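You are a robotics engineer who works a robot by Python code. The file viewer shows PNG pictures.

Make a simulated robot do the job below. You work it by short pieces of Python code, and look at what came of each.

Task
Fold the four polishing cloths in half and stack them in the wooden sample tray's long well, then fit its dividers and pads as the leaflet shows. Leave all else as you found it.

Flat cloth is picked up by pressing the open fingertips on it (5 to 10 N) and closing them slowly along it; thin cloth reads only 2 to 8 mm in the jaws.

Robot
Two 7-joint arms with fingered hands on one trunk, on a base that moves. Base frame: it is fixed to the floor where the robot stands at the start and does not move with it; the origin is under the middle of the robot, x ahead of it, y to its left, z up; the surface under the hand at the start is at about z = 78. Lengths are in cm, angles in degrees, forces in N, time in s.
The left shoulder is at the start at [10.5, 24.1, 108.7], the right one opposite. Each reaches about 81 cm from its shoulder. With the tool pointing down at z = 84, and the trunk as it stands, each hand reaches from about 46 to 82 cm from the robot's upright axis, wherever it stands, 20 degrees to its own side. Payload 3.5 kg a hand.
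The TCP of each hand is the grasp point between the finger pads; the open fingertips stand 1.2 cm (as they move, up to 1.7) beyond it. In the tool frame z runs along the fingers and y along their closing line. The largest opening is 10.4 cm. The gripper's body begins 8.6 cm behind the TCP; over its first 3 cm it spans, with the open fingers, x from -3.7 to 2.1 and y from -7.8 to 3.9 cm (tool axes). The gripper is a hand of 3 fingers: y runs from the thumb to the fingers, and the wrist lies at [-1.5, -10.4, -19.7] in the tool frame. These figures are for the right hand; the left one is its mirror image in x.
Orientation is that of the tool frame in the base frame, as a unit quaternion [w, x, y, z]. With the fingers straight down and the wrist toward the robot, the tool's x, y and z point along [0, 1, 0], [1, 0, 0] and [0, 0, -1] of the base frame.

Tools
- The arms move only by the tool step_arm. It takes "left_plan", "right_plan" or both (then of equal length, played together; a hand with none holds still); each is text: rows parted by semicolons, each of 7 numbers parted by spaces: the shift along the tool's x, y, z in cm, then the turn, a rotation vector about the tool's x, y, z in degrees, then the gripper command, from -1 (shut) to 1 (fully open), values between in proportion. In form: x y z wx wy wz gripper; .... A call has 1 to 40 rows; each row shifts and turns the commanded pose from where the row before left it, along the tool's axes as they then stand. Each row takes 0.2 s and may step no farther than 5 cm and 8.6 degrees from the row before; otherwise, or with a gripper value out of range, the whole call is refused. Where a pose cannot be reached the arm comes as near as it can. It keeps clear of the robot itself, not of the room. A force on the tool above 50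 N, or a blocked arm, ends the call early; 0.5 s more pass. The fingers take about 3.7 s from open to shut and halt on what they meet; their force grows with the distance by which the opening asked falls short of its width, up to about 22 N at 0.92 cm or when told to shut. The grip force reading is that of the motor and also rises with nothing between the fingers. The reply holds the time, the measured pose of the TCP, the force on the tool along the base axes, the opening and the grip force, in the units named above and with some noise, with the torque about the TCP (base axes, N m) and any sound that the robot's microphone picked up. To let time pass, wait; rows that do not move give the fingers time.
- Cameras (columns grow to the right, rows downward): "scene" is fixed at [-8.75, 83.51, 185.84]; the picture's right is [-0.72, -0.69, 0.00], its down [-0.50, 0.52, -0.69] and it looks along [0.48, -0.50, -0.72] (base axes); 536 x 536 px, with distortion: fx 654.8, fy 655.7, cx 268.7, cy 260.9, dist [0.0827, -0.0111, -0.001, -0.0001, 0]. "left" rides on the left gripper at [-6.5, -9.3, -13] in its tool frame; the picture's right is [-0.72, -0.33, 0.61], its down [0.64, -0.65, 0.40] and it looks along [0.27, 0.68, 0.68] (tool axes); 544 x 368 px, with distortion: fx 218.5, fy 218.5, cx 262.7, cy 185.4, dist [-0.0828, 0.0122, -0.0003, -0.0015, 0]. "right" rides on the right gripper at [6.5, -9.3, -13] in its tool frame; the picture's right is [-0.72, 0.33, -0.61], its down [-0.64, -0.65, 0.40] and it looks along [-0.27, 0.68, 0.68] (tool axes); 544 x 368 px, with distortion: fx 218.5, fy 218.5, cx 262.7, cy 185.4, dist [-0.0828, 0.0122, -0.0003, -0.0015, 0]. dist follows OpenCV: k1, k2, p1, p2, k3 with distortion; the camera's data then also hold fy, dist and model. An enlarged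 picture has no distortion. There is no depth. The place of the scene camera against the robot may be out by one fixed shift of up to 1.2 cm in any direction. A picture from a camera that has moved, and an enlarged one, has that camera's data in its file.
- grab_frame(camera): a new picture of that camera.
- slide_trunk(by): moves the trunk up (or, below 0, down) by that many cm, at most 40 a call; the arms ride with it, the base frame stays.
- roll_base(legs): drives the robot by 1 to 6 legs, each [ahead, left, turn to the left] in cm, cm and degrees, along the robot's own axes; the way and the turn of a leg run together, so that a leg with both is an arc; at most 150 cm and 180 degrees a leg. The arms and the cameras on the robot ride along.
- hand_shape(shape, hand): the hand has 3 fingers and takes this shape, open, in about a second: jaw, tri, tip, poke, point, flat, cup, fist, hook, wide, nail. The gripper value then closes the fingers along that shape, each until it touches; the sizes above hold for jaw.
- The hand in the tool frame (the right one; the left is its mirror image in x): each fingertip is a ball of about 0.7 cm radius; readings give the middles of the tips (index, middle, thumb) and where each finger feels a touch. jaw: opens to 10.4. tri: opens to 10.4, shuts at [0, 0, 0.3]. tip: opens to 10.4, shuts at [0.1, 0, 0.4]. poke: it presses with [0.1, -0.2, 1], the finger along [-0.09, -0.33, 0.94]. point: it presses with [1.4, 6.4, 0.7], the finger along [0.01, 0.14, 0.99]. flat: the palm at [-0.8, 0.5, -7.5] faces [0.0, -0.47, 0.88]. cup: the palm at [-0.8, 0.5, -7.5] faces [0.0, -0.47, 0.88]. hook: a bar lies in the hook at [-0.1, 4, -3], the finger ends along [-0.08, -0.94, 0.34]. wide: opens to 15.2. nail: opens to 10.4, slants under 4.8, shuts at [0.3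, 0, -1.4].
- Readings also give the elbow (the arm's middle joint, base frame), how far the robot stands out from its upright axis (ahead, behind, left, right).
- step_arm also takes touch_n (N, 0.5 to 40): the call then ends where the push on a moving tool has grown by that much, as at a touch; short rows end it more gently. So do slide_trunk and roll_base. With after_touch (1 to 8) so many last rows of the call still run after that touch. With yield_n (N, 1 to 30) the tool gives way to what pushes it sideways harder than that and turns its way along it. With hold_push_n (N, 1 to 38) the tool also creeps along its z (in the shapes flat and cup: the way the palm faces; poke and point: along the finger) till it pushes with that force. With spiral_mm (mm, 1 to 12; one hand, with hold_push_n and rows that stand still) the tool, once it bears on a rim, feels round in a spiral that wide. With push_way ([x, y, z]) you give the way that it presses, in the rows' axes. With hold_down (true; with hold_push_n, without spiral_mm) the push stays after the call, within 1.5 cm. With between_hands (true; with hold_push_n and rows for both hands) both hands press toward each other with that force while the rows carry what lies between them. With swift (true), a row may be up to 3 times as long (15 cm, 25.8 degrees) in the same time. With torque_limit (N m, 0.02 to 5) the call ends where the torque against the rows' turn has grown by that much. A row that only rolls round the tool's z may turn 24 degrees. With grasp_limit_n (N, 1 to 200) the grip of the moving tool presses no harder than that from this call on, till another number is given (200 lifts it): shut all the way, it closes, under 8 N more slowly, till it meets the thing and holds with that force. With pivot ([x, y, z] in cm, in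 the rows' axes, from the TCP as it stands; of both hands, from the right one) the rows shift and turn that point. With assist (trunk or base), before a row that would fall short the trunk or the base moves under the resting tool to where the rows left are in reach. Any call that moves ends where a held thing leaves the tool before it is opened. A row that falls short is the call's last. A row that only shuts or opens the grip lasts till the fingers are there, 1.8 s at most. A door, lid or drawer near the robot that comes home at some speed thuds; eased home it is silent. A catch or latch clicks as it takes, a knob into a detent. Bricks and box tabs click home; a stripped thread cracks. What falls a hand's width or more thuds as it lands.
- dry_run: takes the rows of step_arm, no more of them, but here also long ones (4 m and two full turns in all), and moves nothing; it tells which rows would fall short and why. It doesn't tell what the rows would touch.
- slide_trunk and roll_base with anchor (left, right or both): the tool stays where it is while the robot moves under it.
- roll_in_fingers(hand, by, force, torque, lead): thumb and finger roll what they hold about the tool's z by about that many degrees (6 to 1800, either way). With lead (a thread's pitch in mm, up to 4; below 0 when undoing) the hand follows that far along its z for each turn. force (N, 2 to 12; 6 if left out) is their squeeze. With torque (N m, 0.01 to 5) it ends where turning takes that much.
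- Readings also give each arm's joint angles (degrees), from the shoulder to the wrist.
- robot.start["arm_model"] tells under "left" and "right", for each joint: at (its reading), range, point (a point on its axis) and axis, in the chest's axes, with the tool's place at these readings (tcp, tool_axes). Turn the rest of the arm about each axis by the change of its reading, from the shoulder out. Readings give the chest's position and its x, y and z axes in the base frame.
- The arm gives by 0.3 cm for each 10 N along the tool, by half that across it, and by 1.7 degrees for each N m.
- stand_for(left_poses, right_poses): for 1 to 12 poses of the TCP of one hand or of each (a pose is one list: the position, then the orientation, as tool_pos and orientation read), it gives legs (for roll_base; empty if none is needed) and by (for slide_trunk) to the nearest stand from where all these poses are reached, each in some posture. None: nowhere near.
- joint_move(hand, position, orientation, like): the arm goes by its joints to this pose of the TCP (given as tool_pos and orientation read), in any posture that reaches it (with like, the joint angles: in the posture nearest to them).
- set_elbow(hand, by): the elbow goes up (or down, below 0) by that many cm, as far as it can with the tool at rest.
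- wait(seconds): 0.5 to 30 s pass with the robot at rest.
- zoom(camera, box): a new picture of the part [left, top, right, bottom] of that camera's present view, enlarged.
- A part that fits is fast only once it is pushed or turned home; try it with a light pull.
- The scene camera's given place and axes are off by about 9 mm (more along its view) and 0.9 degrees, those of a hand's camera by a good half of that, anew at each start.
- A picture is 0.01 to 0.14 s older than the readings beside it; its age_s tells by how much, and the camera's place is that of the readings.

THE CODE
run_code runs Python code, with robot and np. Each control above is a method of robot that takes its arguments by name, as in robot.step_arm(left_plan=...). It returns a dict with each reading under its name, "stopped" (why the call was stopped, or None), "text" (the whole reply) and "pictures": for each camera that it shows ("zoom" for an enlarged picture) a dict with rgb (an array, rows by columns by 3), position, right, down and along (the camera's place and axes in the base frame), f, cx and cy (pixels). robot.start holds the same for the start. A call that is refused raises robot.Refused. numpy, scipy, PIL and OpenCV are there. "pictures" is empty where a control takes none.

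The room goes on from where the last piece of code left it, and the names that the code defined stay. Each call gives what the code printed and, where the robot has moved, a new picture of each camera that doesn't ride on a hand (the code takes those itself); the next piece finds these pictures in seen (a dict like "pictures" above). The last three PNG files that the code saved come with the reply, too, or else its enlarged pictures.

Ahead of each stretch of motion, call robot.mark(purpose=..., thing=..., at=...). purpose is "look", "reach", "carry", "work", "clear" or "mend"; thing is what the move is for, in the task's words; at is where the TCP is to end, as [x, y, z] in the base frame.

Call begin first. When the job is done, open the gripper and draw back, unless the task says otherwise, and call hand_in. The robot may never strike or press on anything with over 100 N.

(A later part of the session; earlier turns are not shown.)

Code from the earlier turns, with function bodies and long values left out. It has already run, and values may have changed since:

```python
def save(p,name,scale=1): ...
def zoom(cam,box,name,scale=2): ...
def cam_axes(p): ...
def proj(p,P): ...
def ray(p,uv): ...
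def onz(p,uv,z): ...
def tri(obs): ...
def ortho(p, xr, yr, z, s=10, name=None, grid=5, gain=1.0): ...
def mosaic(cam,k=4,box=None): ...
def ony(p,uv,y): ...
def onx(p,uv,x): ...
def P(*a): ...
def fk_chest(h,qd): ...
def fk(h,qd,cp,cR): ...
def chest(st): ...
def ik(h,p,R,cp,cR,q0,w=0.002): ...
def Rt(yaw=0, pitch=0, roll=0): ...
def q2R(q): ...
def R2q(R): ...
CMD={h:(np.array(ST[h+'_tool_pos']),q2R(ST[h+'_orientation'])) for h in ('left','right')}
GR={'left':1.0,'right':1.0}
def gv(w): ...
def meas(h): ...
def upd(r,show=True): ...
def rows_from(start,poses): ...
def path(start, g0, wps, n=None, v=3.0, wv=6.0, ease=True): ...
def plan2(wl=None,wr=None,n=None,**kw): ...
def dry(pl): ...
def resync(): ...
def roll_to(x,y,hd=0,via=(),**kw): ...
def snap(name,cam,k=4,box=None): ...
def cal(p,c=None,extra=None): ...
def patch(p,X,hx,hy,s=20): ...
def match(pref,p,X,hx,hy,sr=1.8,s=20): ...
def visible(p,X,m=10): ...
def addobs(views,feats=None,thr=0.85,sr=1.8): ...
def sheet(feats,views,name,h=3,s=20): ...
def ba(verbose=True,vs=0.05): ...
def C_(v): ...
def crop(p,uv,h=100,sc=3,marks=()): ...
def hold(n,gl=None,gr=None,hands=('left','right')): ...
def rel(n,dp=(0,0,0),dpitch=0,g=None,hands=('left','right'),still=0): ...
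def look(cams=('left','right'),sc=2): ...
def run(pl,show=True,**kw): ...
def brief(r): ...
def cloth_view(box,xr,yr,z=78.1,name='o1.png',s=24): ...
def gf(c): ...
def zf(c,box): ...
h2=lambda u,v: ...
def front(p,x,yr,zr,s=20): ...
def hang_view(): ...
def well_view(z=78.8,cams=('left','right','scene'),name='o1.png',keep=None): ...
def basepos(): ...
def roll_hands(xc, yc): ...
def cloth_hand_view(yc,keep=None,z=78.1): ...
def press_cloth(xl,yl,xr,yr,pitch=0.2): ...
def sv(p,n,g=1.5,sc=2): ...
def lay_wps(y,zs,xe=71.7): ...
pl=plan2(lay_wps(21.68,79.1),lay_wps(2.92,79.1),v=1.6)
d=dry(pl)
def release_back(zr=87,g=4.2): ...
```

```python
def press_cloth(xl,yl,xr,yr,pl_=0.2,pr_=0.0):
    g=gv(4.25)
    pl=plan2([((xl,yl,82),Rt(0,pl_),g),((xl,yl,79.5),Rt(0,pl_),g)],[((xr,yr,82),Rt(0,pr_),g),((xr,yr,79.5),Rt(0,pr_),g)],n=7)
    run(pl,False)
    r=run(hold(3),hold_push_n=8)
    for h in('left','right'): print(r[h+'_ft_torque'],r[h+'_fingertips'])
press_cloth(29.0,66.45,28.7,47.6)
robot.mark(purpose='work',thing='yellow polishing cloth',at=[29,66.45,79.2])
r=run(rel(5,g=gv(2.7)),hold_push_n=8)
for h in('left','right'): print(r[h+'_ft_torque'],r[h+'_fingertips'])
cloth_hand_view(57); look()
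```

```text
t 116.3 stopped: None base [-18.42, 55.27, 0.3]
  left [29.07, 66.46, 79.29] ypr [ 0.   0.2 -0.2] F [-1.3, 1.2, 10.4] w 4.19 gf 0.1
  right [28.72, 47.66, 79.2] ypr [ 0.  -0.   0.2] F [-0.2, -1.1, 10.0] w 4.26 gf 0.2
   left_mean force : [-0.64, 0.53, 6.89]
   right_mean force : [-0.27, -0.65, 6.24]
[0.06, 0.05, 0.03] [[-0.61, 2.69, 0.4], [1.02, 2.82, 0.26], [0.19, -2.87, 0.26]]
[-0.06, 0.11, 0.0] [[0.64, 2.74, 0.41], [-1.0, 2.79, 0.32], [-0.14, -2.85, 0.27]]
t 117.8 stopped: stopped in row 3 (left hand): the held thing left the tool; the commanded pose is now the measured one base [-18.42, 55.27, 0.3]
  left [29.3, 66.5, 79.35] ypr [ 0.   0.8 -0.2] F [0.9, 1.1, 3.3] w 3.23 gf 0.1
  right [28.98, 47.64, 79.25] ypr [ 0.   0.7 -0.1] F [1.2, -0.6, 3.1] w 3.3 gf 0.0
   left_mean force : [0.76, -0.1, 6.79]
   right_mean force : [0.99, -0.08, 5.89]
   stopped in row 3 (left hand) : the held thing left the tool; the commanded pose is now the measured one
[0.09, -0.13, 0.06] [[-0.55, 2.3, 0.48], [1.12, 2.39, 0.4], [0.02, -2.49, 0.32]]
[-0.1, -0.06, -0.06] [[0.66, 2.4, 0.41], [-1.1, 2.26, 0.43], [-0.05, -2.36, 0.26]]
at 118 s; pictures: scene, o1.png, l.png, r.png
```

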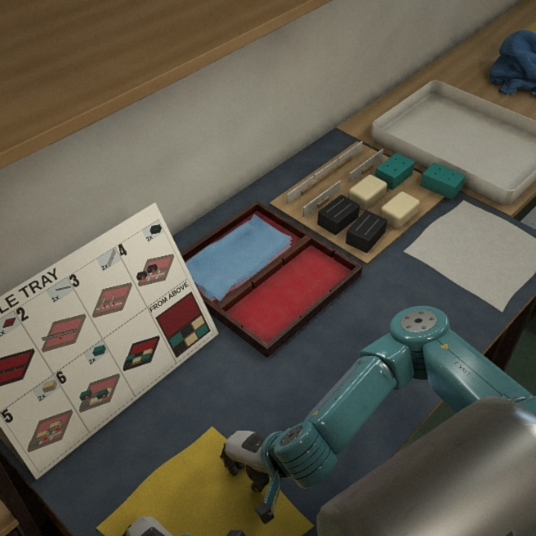

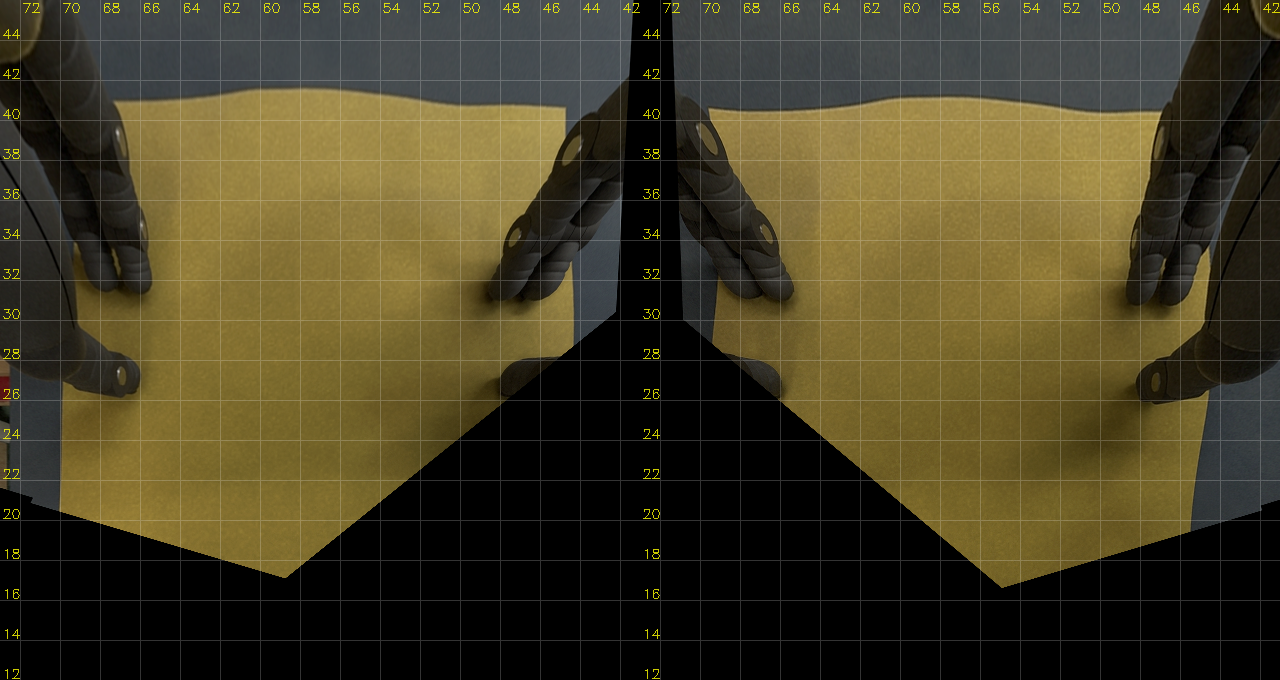

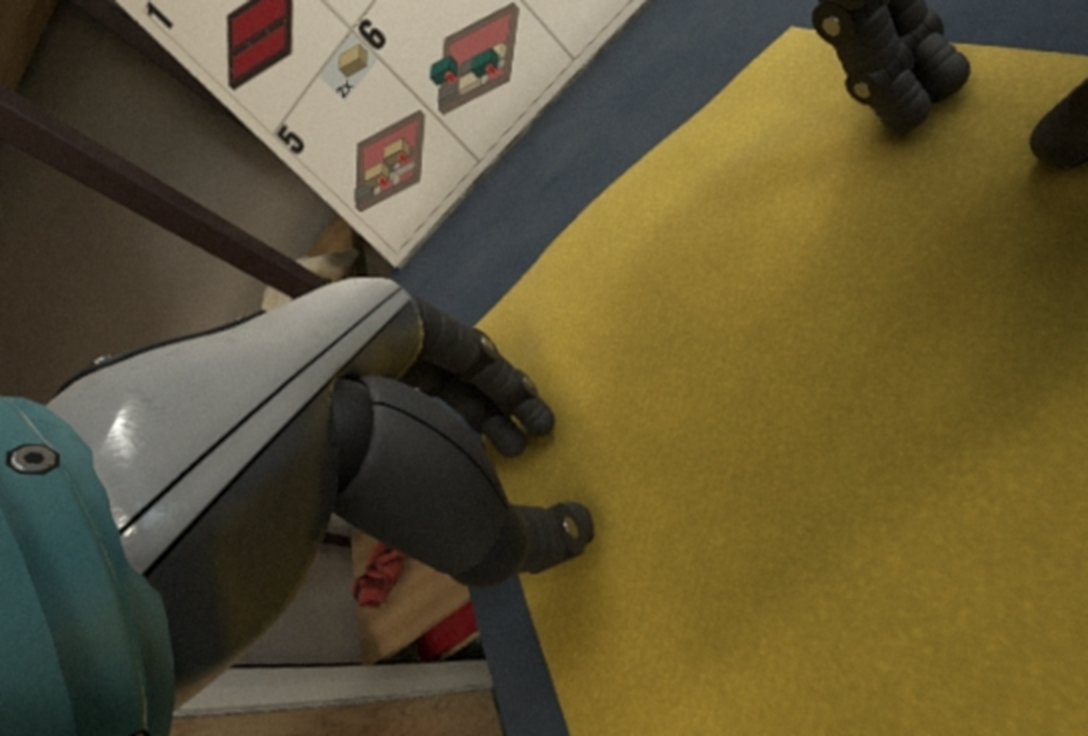

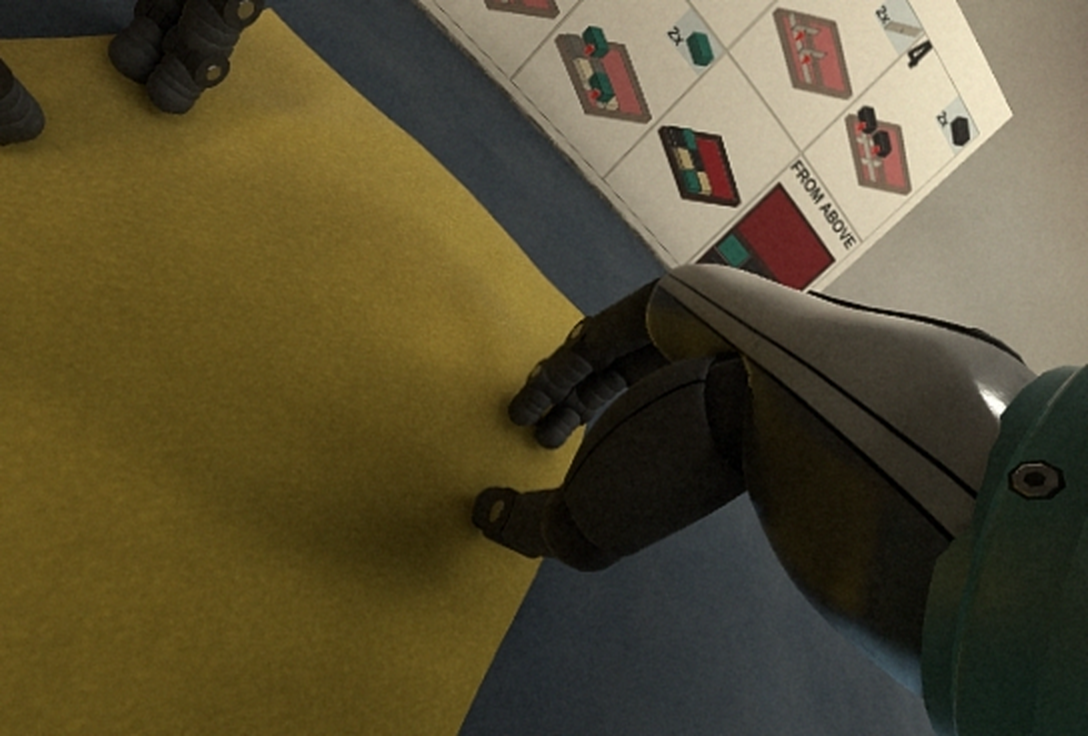

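```python
robot.mark(purpose='mend',thing='yellow polishing cloth',at=[29,66.45,79.2])
pl={}
for h,x,y in(('left',28.95,66.45),('right',28.6,47.6)):
    R2=Rt(0,1.2)
    pl[h]=[(np.array([x,y,z]),R2,g) for z,g in ((79.9,gv(3.4)),(79.9,gv(4.3)),(79.9,gv(4.3)),(79.8,gv(4.3)),(79.45,gv(4.3)))]
r=run(pl,False)
r=run(hold(3),hold_push_n=10)
for h in('left','right'): print(r[h+'_ft_torque'],r[h+'_fingertips'])
robot.mark(purpose='work',thing='yellow polishing cloth',at=[29.4,66.45,79.2])
r=run(rel(4,g=gv(3.0),dp=(0.3,0,0)),hold_push_n=10)
for h in('left','right'): print(r[h+'_ft_torque'],r[h+'_fingertips'])
cloth_hand_view(57); look()
```

```text
t 120.8 stopped: None base [-18.42, 55.27, 0.3]
  left [28.93, 66.36, 79.32] ypr [ 0.2  0.8 -0.2] F [-0.1, -0.4, 12.0] w 4.19 gf 0.1
  right [28.56, 47.67, 79.25] ypr [-0.   0.6  0.3] F [0.3, -0.6, 11.5] w 4.36 gf 0.0
   left_mean force : [-0.55, 0.1, 9.11]
   left_touch : [None, None, [-0.39, -3.3, 1.2]]
   right_mean force : [-0.28, -0.31, 9.4]
[0.16, 0.27, 0.01] [[-0.58, 2.79, 0.44], [1.13, 2.83, 0.4], [0.16, -3.03, 0.26]]
[0.0, 0.39, -0.02] [[0.57, 2.82, 0.42], [-1.11, 2.91, 0.37], [0.01, -3.0, 0.3]]
t 123.7 stopped: None base [-18.41, 55.27, 0.3]
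  left [29.56, 66.37, 79.32] ypr [ 0.2  1.2 -0.2] F [4.8, -1.5, 10.9] w 3.14 gf 0.1
  right [29.12, 47.67, 79.2] ypr [-0.2  1.2  0.2] F [4.3, 0.7, 9.8] w 3.37 gf 3.6
[0.01, 0.13, 0.08] [[-0.62, 2.37, 0.38], [1.1, 2.38, 0.41], [-0.08, -2.15, 0.28]]
[-0.01, 0.07, -0.07] [[0.58, 2.31, 0.46], [-1.09, 2.2, 0.41], [-0.03, -2.28, 0.16]]
at 124 s; pictures: scene, o1.png, l.png, r.png
```

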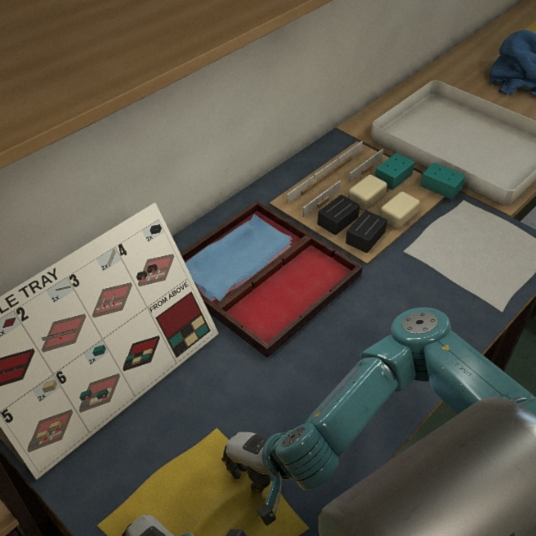

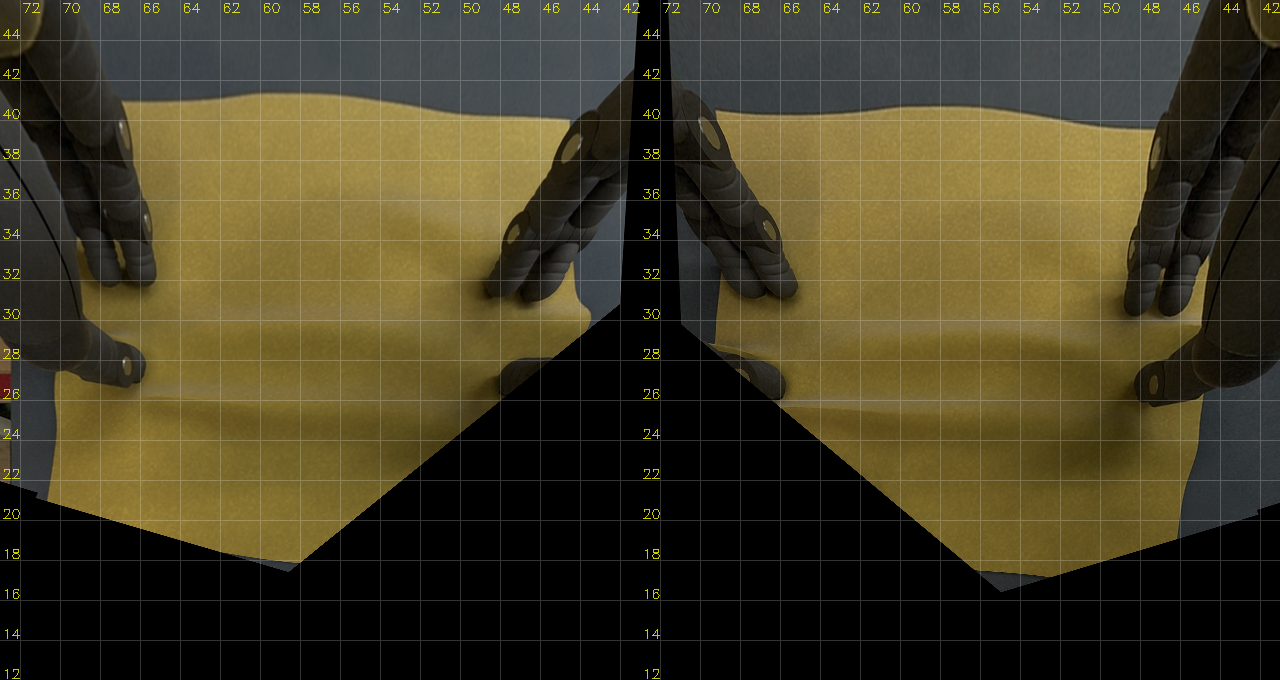

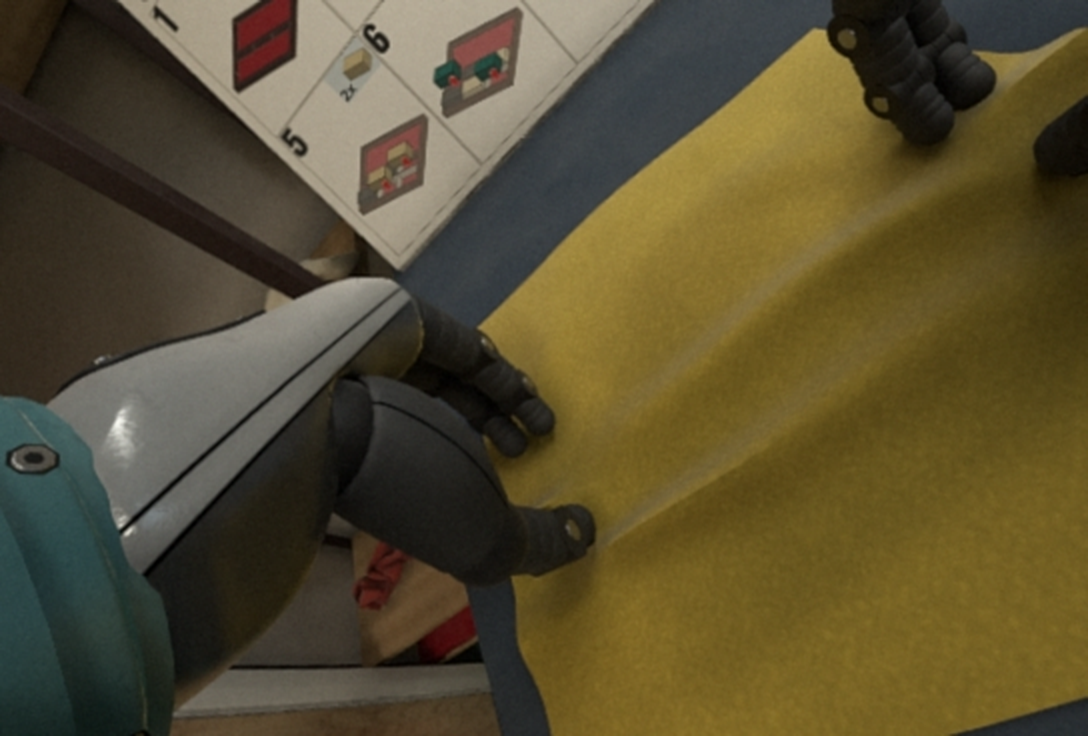

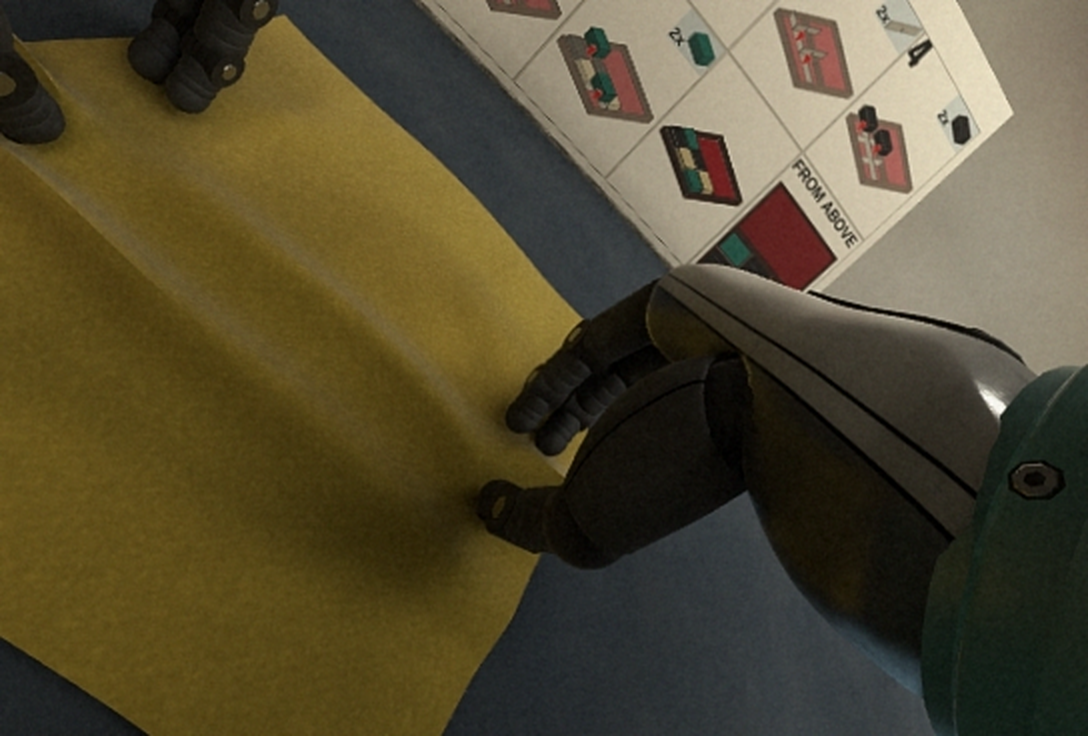

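```python
cloth_hand_view(57)
a=zf('left',[384,0,544,110]); sv(a,'z1.png',1.3); b=zf('right',[0,0,160,110]); sv(b,'z2.png',1.3)
```

```text
at 124 s; pictures: o1.png, z1.png, z2.png
```

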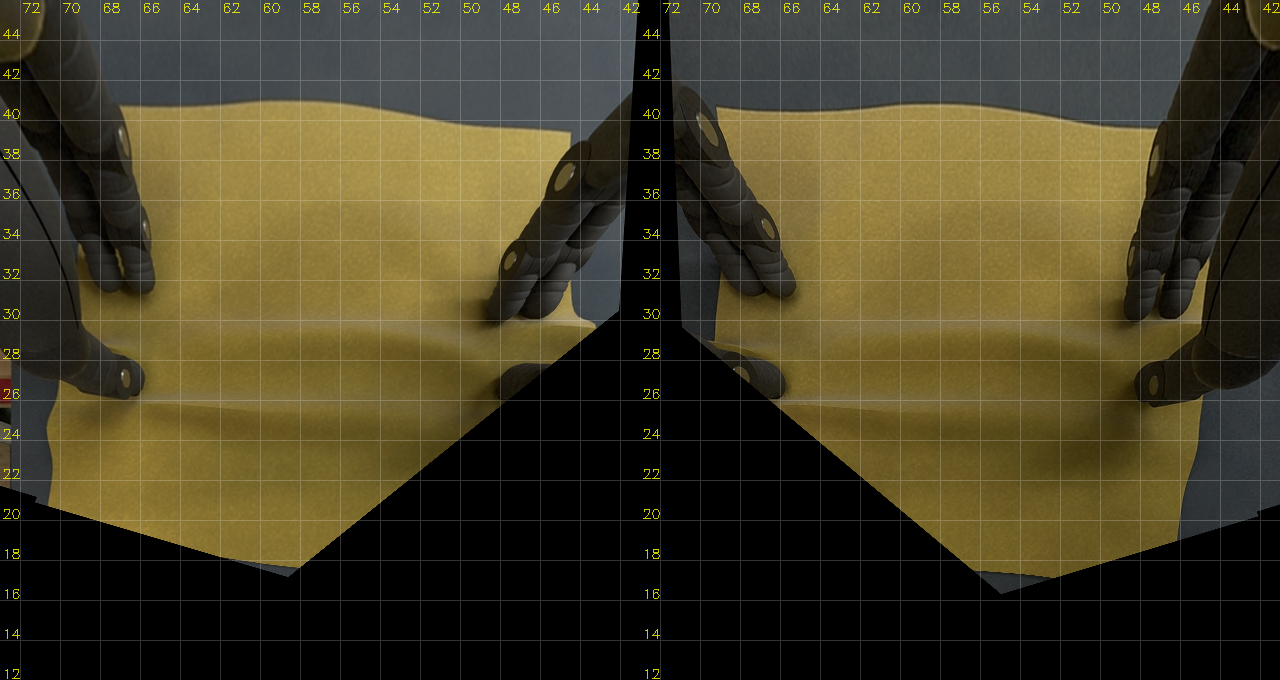

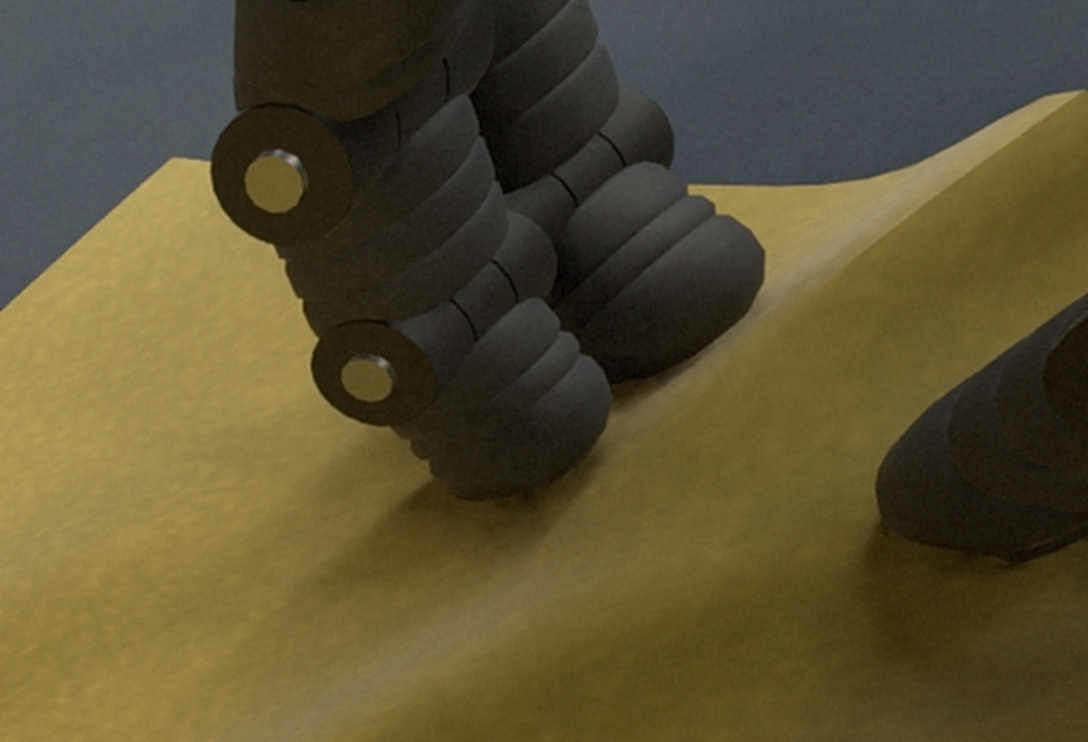

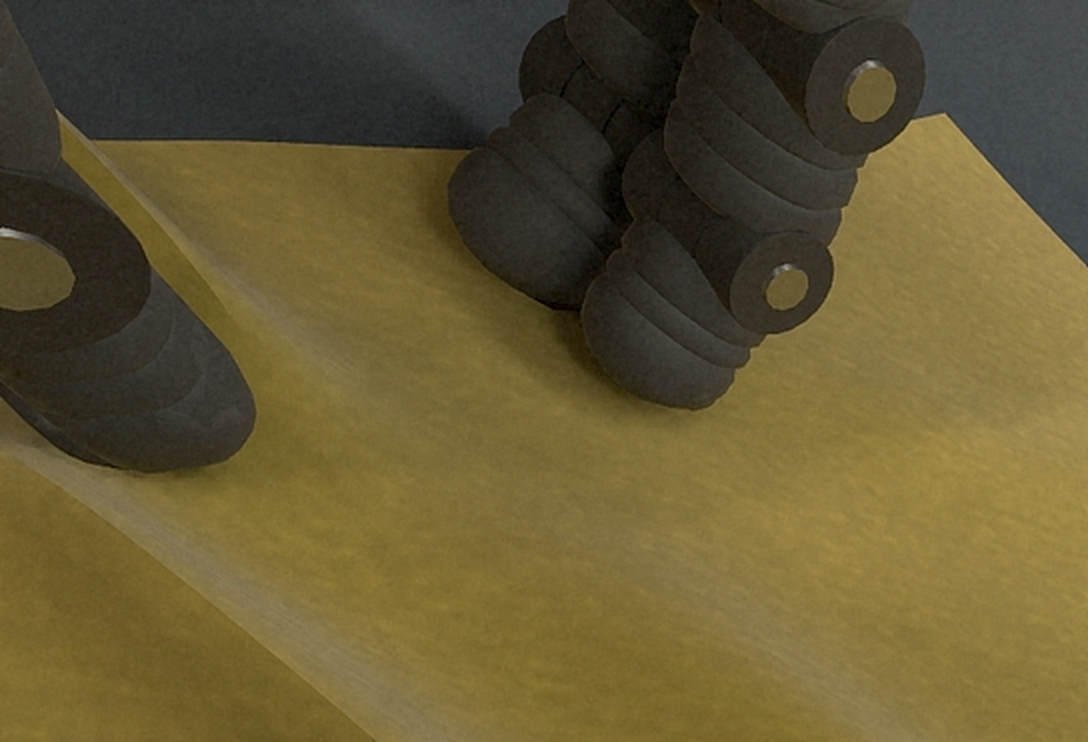

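```python
p,R=CMD['left']; R2=Rt(0,1.2); g=gv(2.5)
pl={'left':[(np.array([x,66.3,z]),R2,gg) for x,z,gg in ((29.4,80.2,GR['left']),(29.8,80.6,g),(30.0,80.4,g),(30.0,79.6,g))]}
r=run(pl,False)
r=run(hold(3),hold_push_n=9)
for h in('left','right'): print(r[h+'_ft_torque'],r[h+'_fingertips'])
cloth_hand_view(57); b=zf('right',[0,0,160,110]); sv(b,'z2.png',1.3)
```

```text
t 126.9 stopped: None base [-18.42, 55.27, 0.3]
  left [29.5, 66.25, 79.3] ypr [-0.   1.   0.2] F [-1.7, -0.9, 8.7] w 2.54 gf 0.1
  right [28.95, 47.74, 79.18] ypr [0.2 0.9 0.4] F [1.3, 0.1, 9.8] w 3.14 gf 0.0
   left_mean force : [-0.61, -0.32, 4.71]
   left_touch : [None, None, [-0.41, -2.43, 1.15]]
   right_mean force : [0.86, 0.07, 6.98]
[0.08, 0.2, 0.05] [[-0.6, 1.92, 0.44], [1.12, 1.88, 0.4], [0.05, -2.06, 0.32]]
[-0.02, 0.13, -0.02] [[0.61, 2.28, 0.36], [-1.16, 2.08, 0.39], [0.0, -2.04, 0.23]]
at 127 s; pictures: scene, o1.png, z2.png
```

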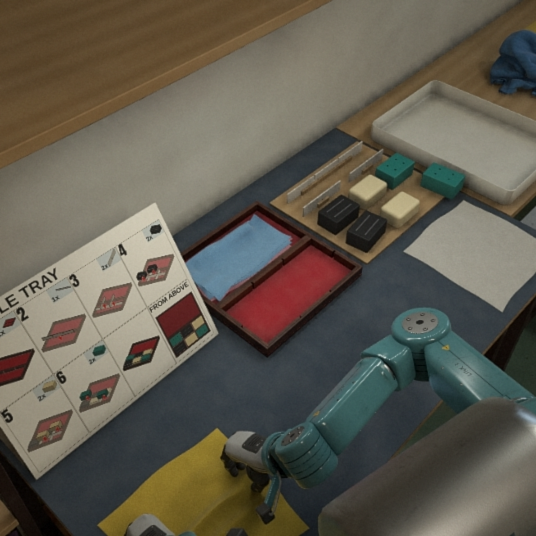

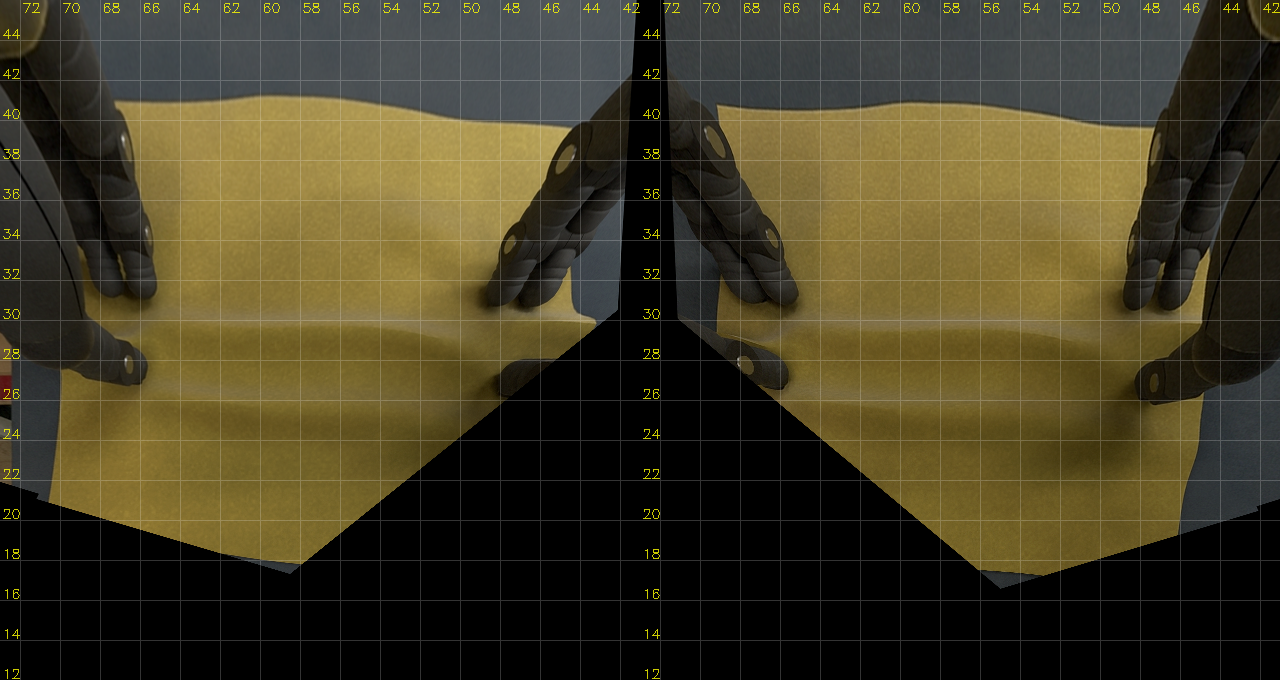

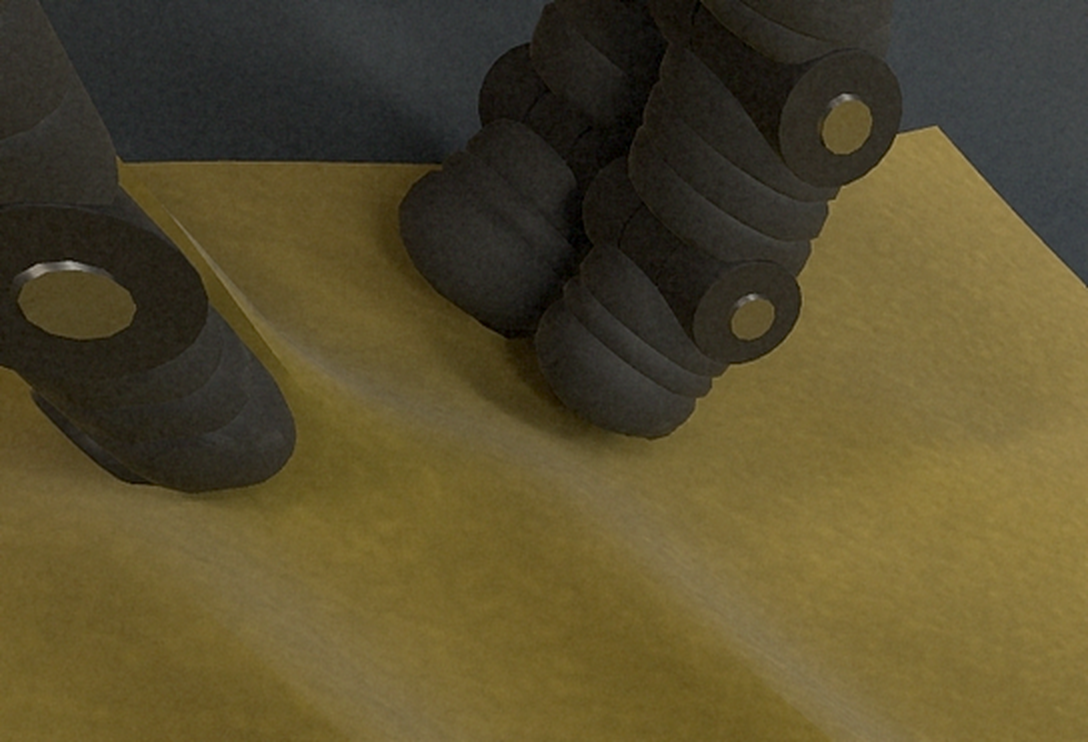

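```python
r=run(rel(7,g=-1,dp=(0.3,0,0),still=2),hold_push_n=8)
if r['stopped']: r=run(rel(5,g=-1,still=2),hold_push_n=8)
for h in('left','right'): print(r[h+'_ft_torque'],r[h+'_fingertips'])
cloth_hand_view(57)
a=zf('left',[384,0,544,110]); sv(a,'z1.png',1.3); b=zf('right',[0,0,160,110]); sv(b,'z2.png',1.3)
```

```text
t 130.1 stopped: stopped in row 9 (right hand): the held thing left the tool; the commanded pose is now the measured one base [-18.42, 55.27, 0.3]
  left [29.78, 66.25, 79.24] ypr [0.2 1.3 0.2] F [-1.1, -1.6, 2.4] w 0.56 gf 22.2
  right [29.27, 47.78, 79.21] ypr [0.2 1.3 0.5] F [0.7, 1.3, 4.3] w 0.0 gf 0.0
   left_mean force : [-1.94, 0.85, 7.34]
   right_mean force : [2.12, 1.4, 5.74]
   stopped in row 9 (right hand) : the held thing left the tool; the commanded pose is now the measured one
t 131.6 stopped: None base [-18.42, 55.27, 0.3]
  left [29.8, 66.22, 79.2] ypr [0.2 1.4 0.1] F [-2.8, -0.8, 8.7] w 0.53 gf 21.9
  right [29.4, 47.69, 79.16] ypr [-0.2  1.6  0.3] F [4.2, -1.7, 7.7] w 0.0 gf 22.1
   left_mean force : [-2.23, -0.87, 7.13]
   right_mean force : [2.98, -0.33, 6.99]
[0.04, 0.05, 0.04] [[-0.3, 0.73, 0.31], [1.14, 0.64, 0.19], [0.07, -0.68, 0.04]]
[-0.06, -0.06, 0.01] [[0.85, 0.83, 0.47], [-0.99, 0.22, 0.33], [0.15, 0.24, 0.12]]
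at 132 s; pictures: scene, o1.png, z1.png, z2.png
```

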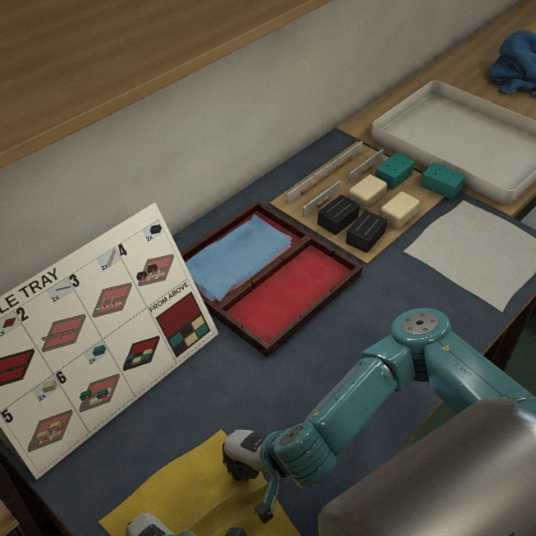

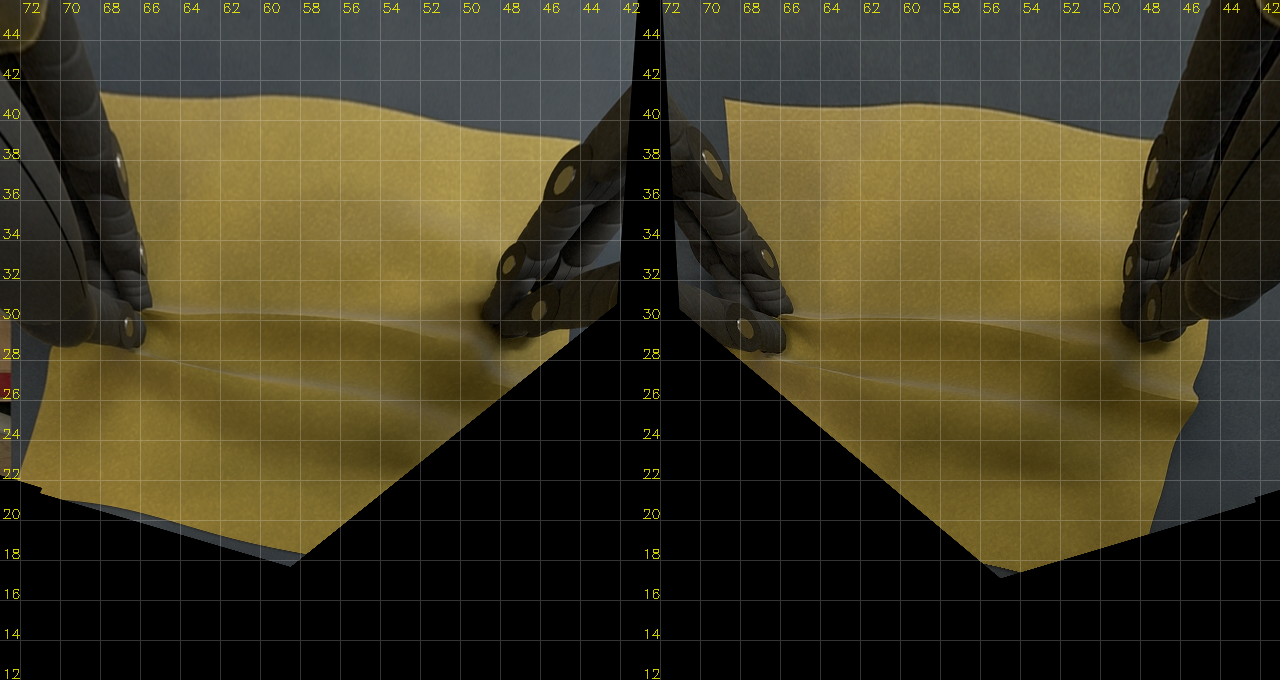

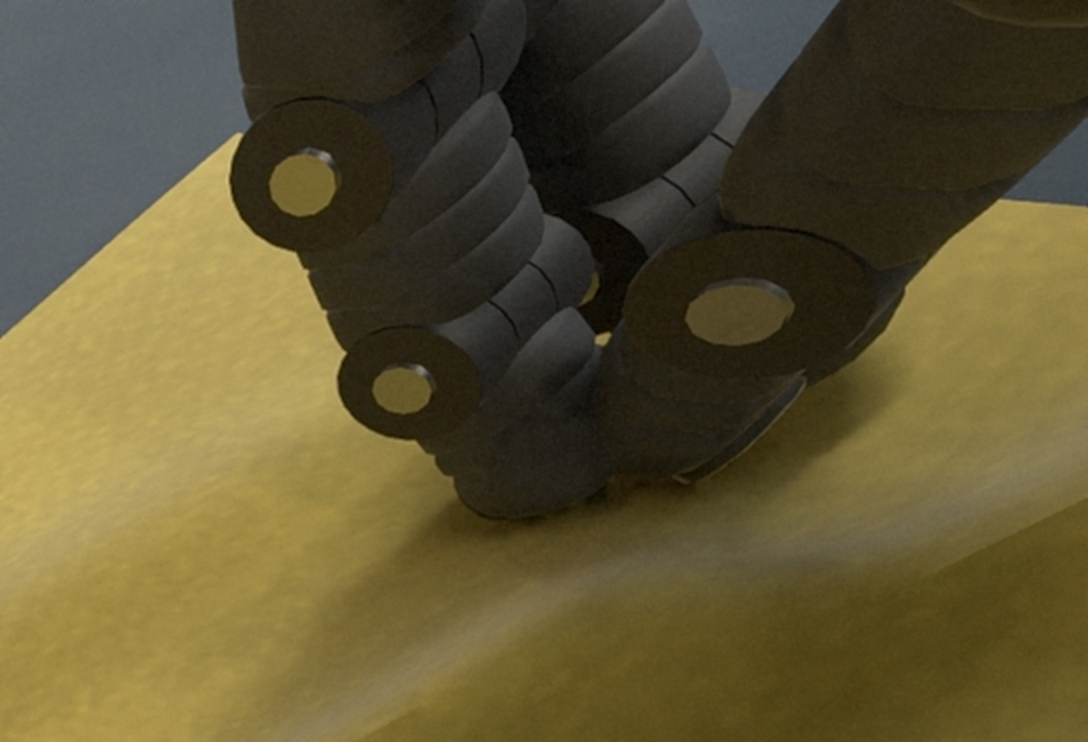

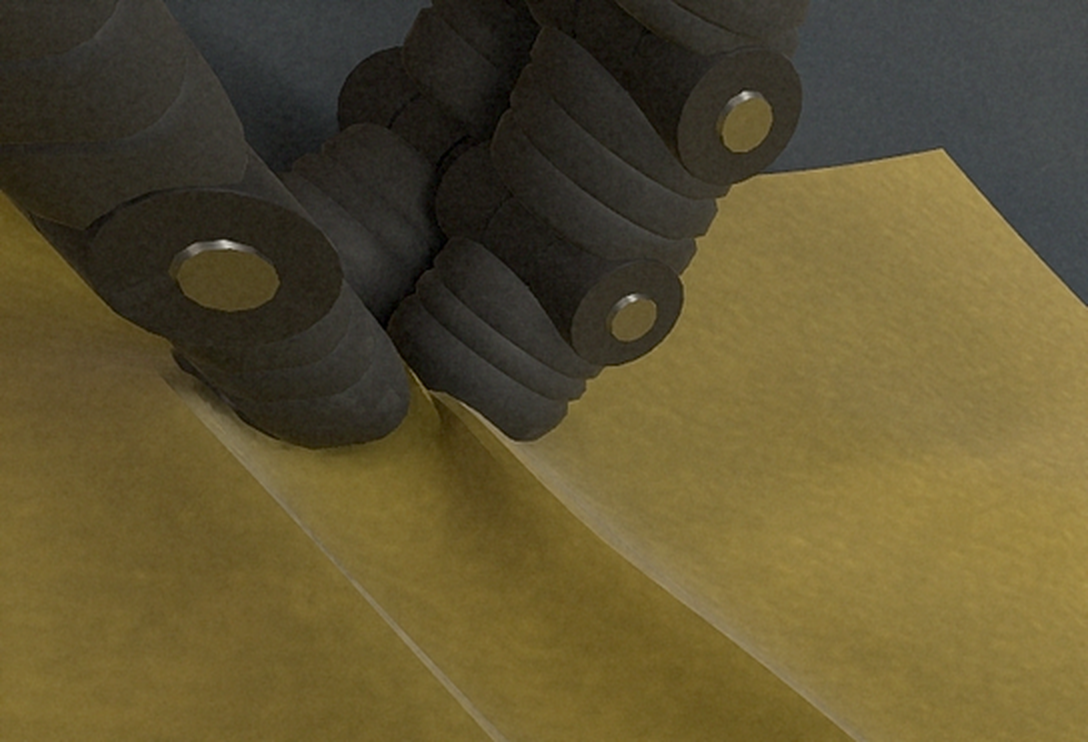

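```python
robot.mark(purpose='mend',thing='yellow polishing cloth',at=[28,47.8,79.2])
p,R=CMD['right']; R2=Rt(0,0.8)
pl={'right':[(np.array([x,47.8,z]),R2,gg) for x,z,gg in ((29.3,80.2,-1),(29.1,81.2,gv(1.5)),(28.8,81.6,gv(3)),(28.5,81.7,gv(4.6)),(28.3,81.7,gv(4.6)),(28.3,81.7,gv(4.6)))]}
r=run(pl)
if r['stopped']: r=run({'right':pl['right'][2:]})
cloth_hand_view(57); look(); cloth_view([180,400,340,536],(12,46),(40,62),name='o2.png');
```

```text
t 133.3 stopped: None base [-18.42, 55.27, 0.3]
  left [29.8, 66.22, 79.2] ypr [0.2 1.4 0.1] F [-3.0, -0.7, 8.9] w 0.53 gf 22.1
  right [28.09, 47.86, 81.31] ypr [0.3 0.2 0.2] F [0.2, 0.3, -0.1] w 4.46 gf 0.0
at 133 s; pictures: scene, l.png, r.png, o2.png
```

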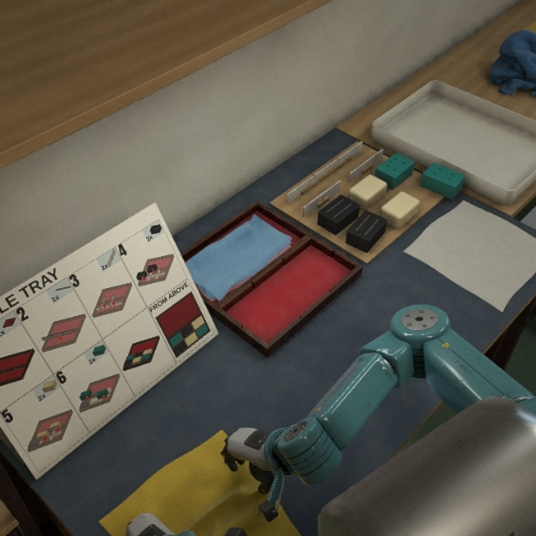

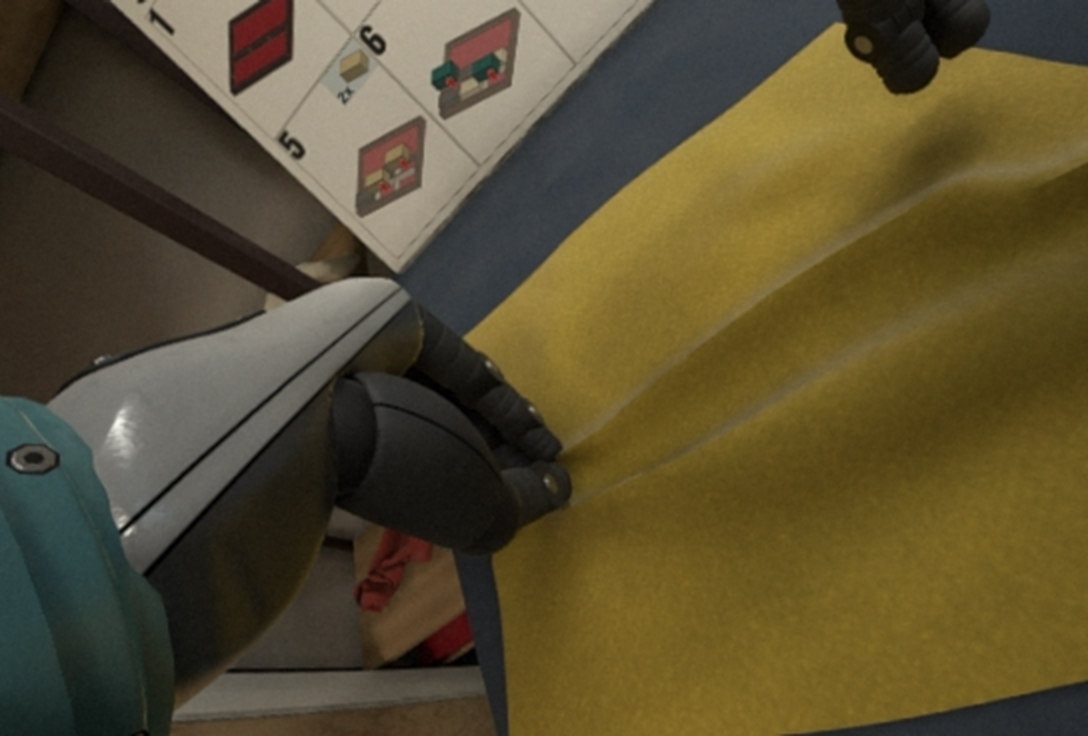

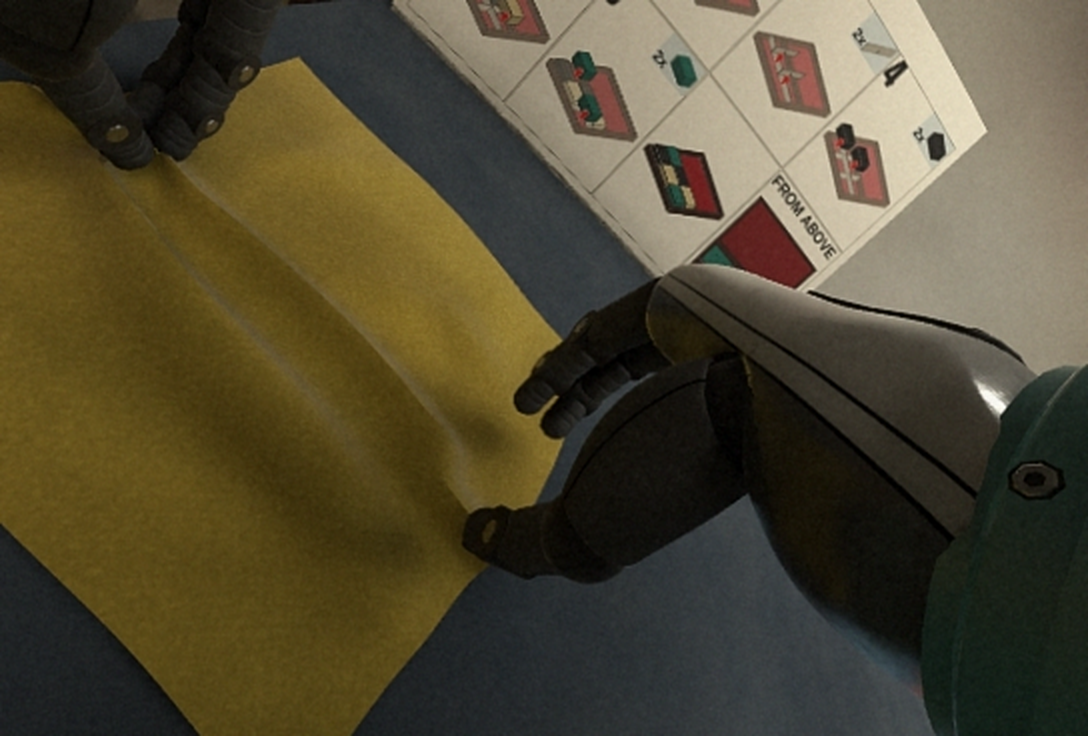

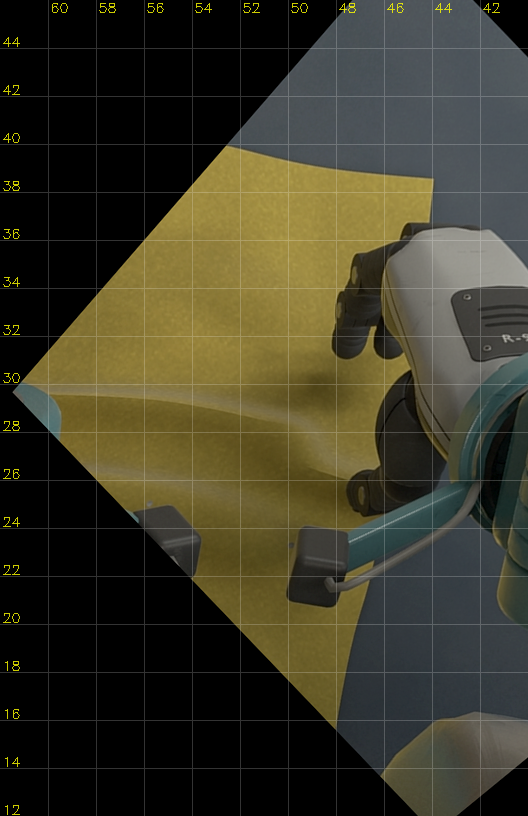

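```python
R2=Rt(0,2.8)
pl={'right':[(np.array([28.5,48.6,z]),R2,gv(3.2)) for z in (81.2,80.8,80.2,79.55)]}
r=run(pl,False)
r=run(hold(3,hands=('right',)),hold_push_n=8)
print(r['right_ft_torque'],r['right_fingertips'])
robot.mark(purpose='work',thing='yellow polishing cloth',at=[29.5,48.6,79.2])
r=run(rel(4,g=gv(2.0),dp=(0.6,0,0),dpitch=0.5,hands=('right',)),hold_push_n=8)
print(r['right_ft_torque'],r['right_fingertips'])
cloth_hand_view(57); a=zf('left',[384,0,544,110]); sv(a,'z1.png',1.3)
```

```text
t 135.3 stopped: None base [-18.42, 55.27, 0.3]
  left [29.79, 66.22, 79.2] ypr [0.2 1.5 0.1] F [-2.3, -0.9, 8.7] w 0.53 gf 21.9
  right [28.58, 48.66, 79.29] ypr [-0.2  2.7 -0.1] F [-1.7, -1.0, 10.1] w 3.33 gf 0.0
   left_mean force : [-2.52, -0.82, 8.32]
   right_mean force : [-0.96, -0.56, 4.38]
[-0.03, 0.22, 0.02] [[0.63, 2.28, 0.39], [-1.15, 2.3, 0.34], [-0.04, -2.48, 0.29]]
t 136.7 stopped: None base [-18.42, 55.27, 0.3]
  left [29.8, 66.22, 79.2] ypr [0.2 1.4 0.1] F [-2.7, -0.8, 8.3] w 0.53 gf 21.8
  right [29.16, 48.6, 79.0] ypr [-0.1  3.2 -0.1] F [-0.2, 0.0, 4.4] w 1.72 gf 5.9
[-0.02, 0.08, 0.01] [[0.62, 0.89, 0.23], [-1.11, 1.31, 0.18], [0.1, -0.51, -0.12]]
at 137 s; pictures: scene, o1.png, z1.png
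```

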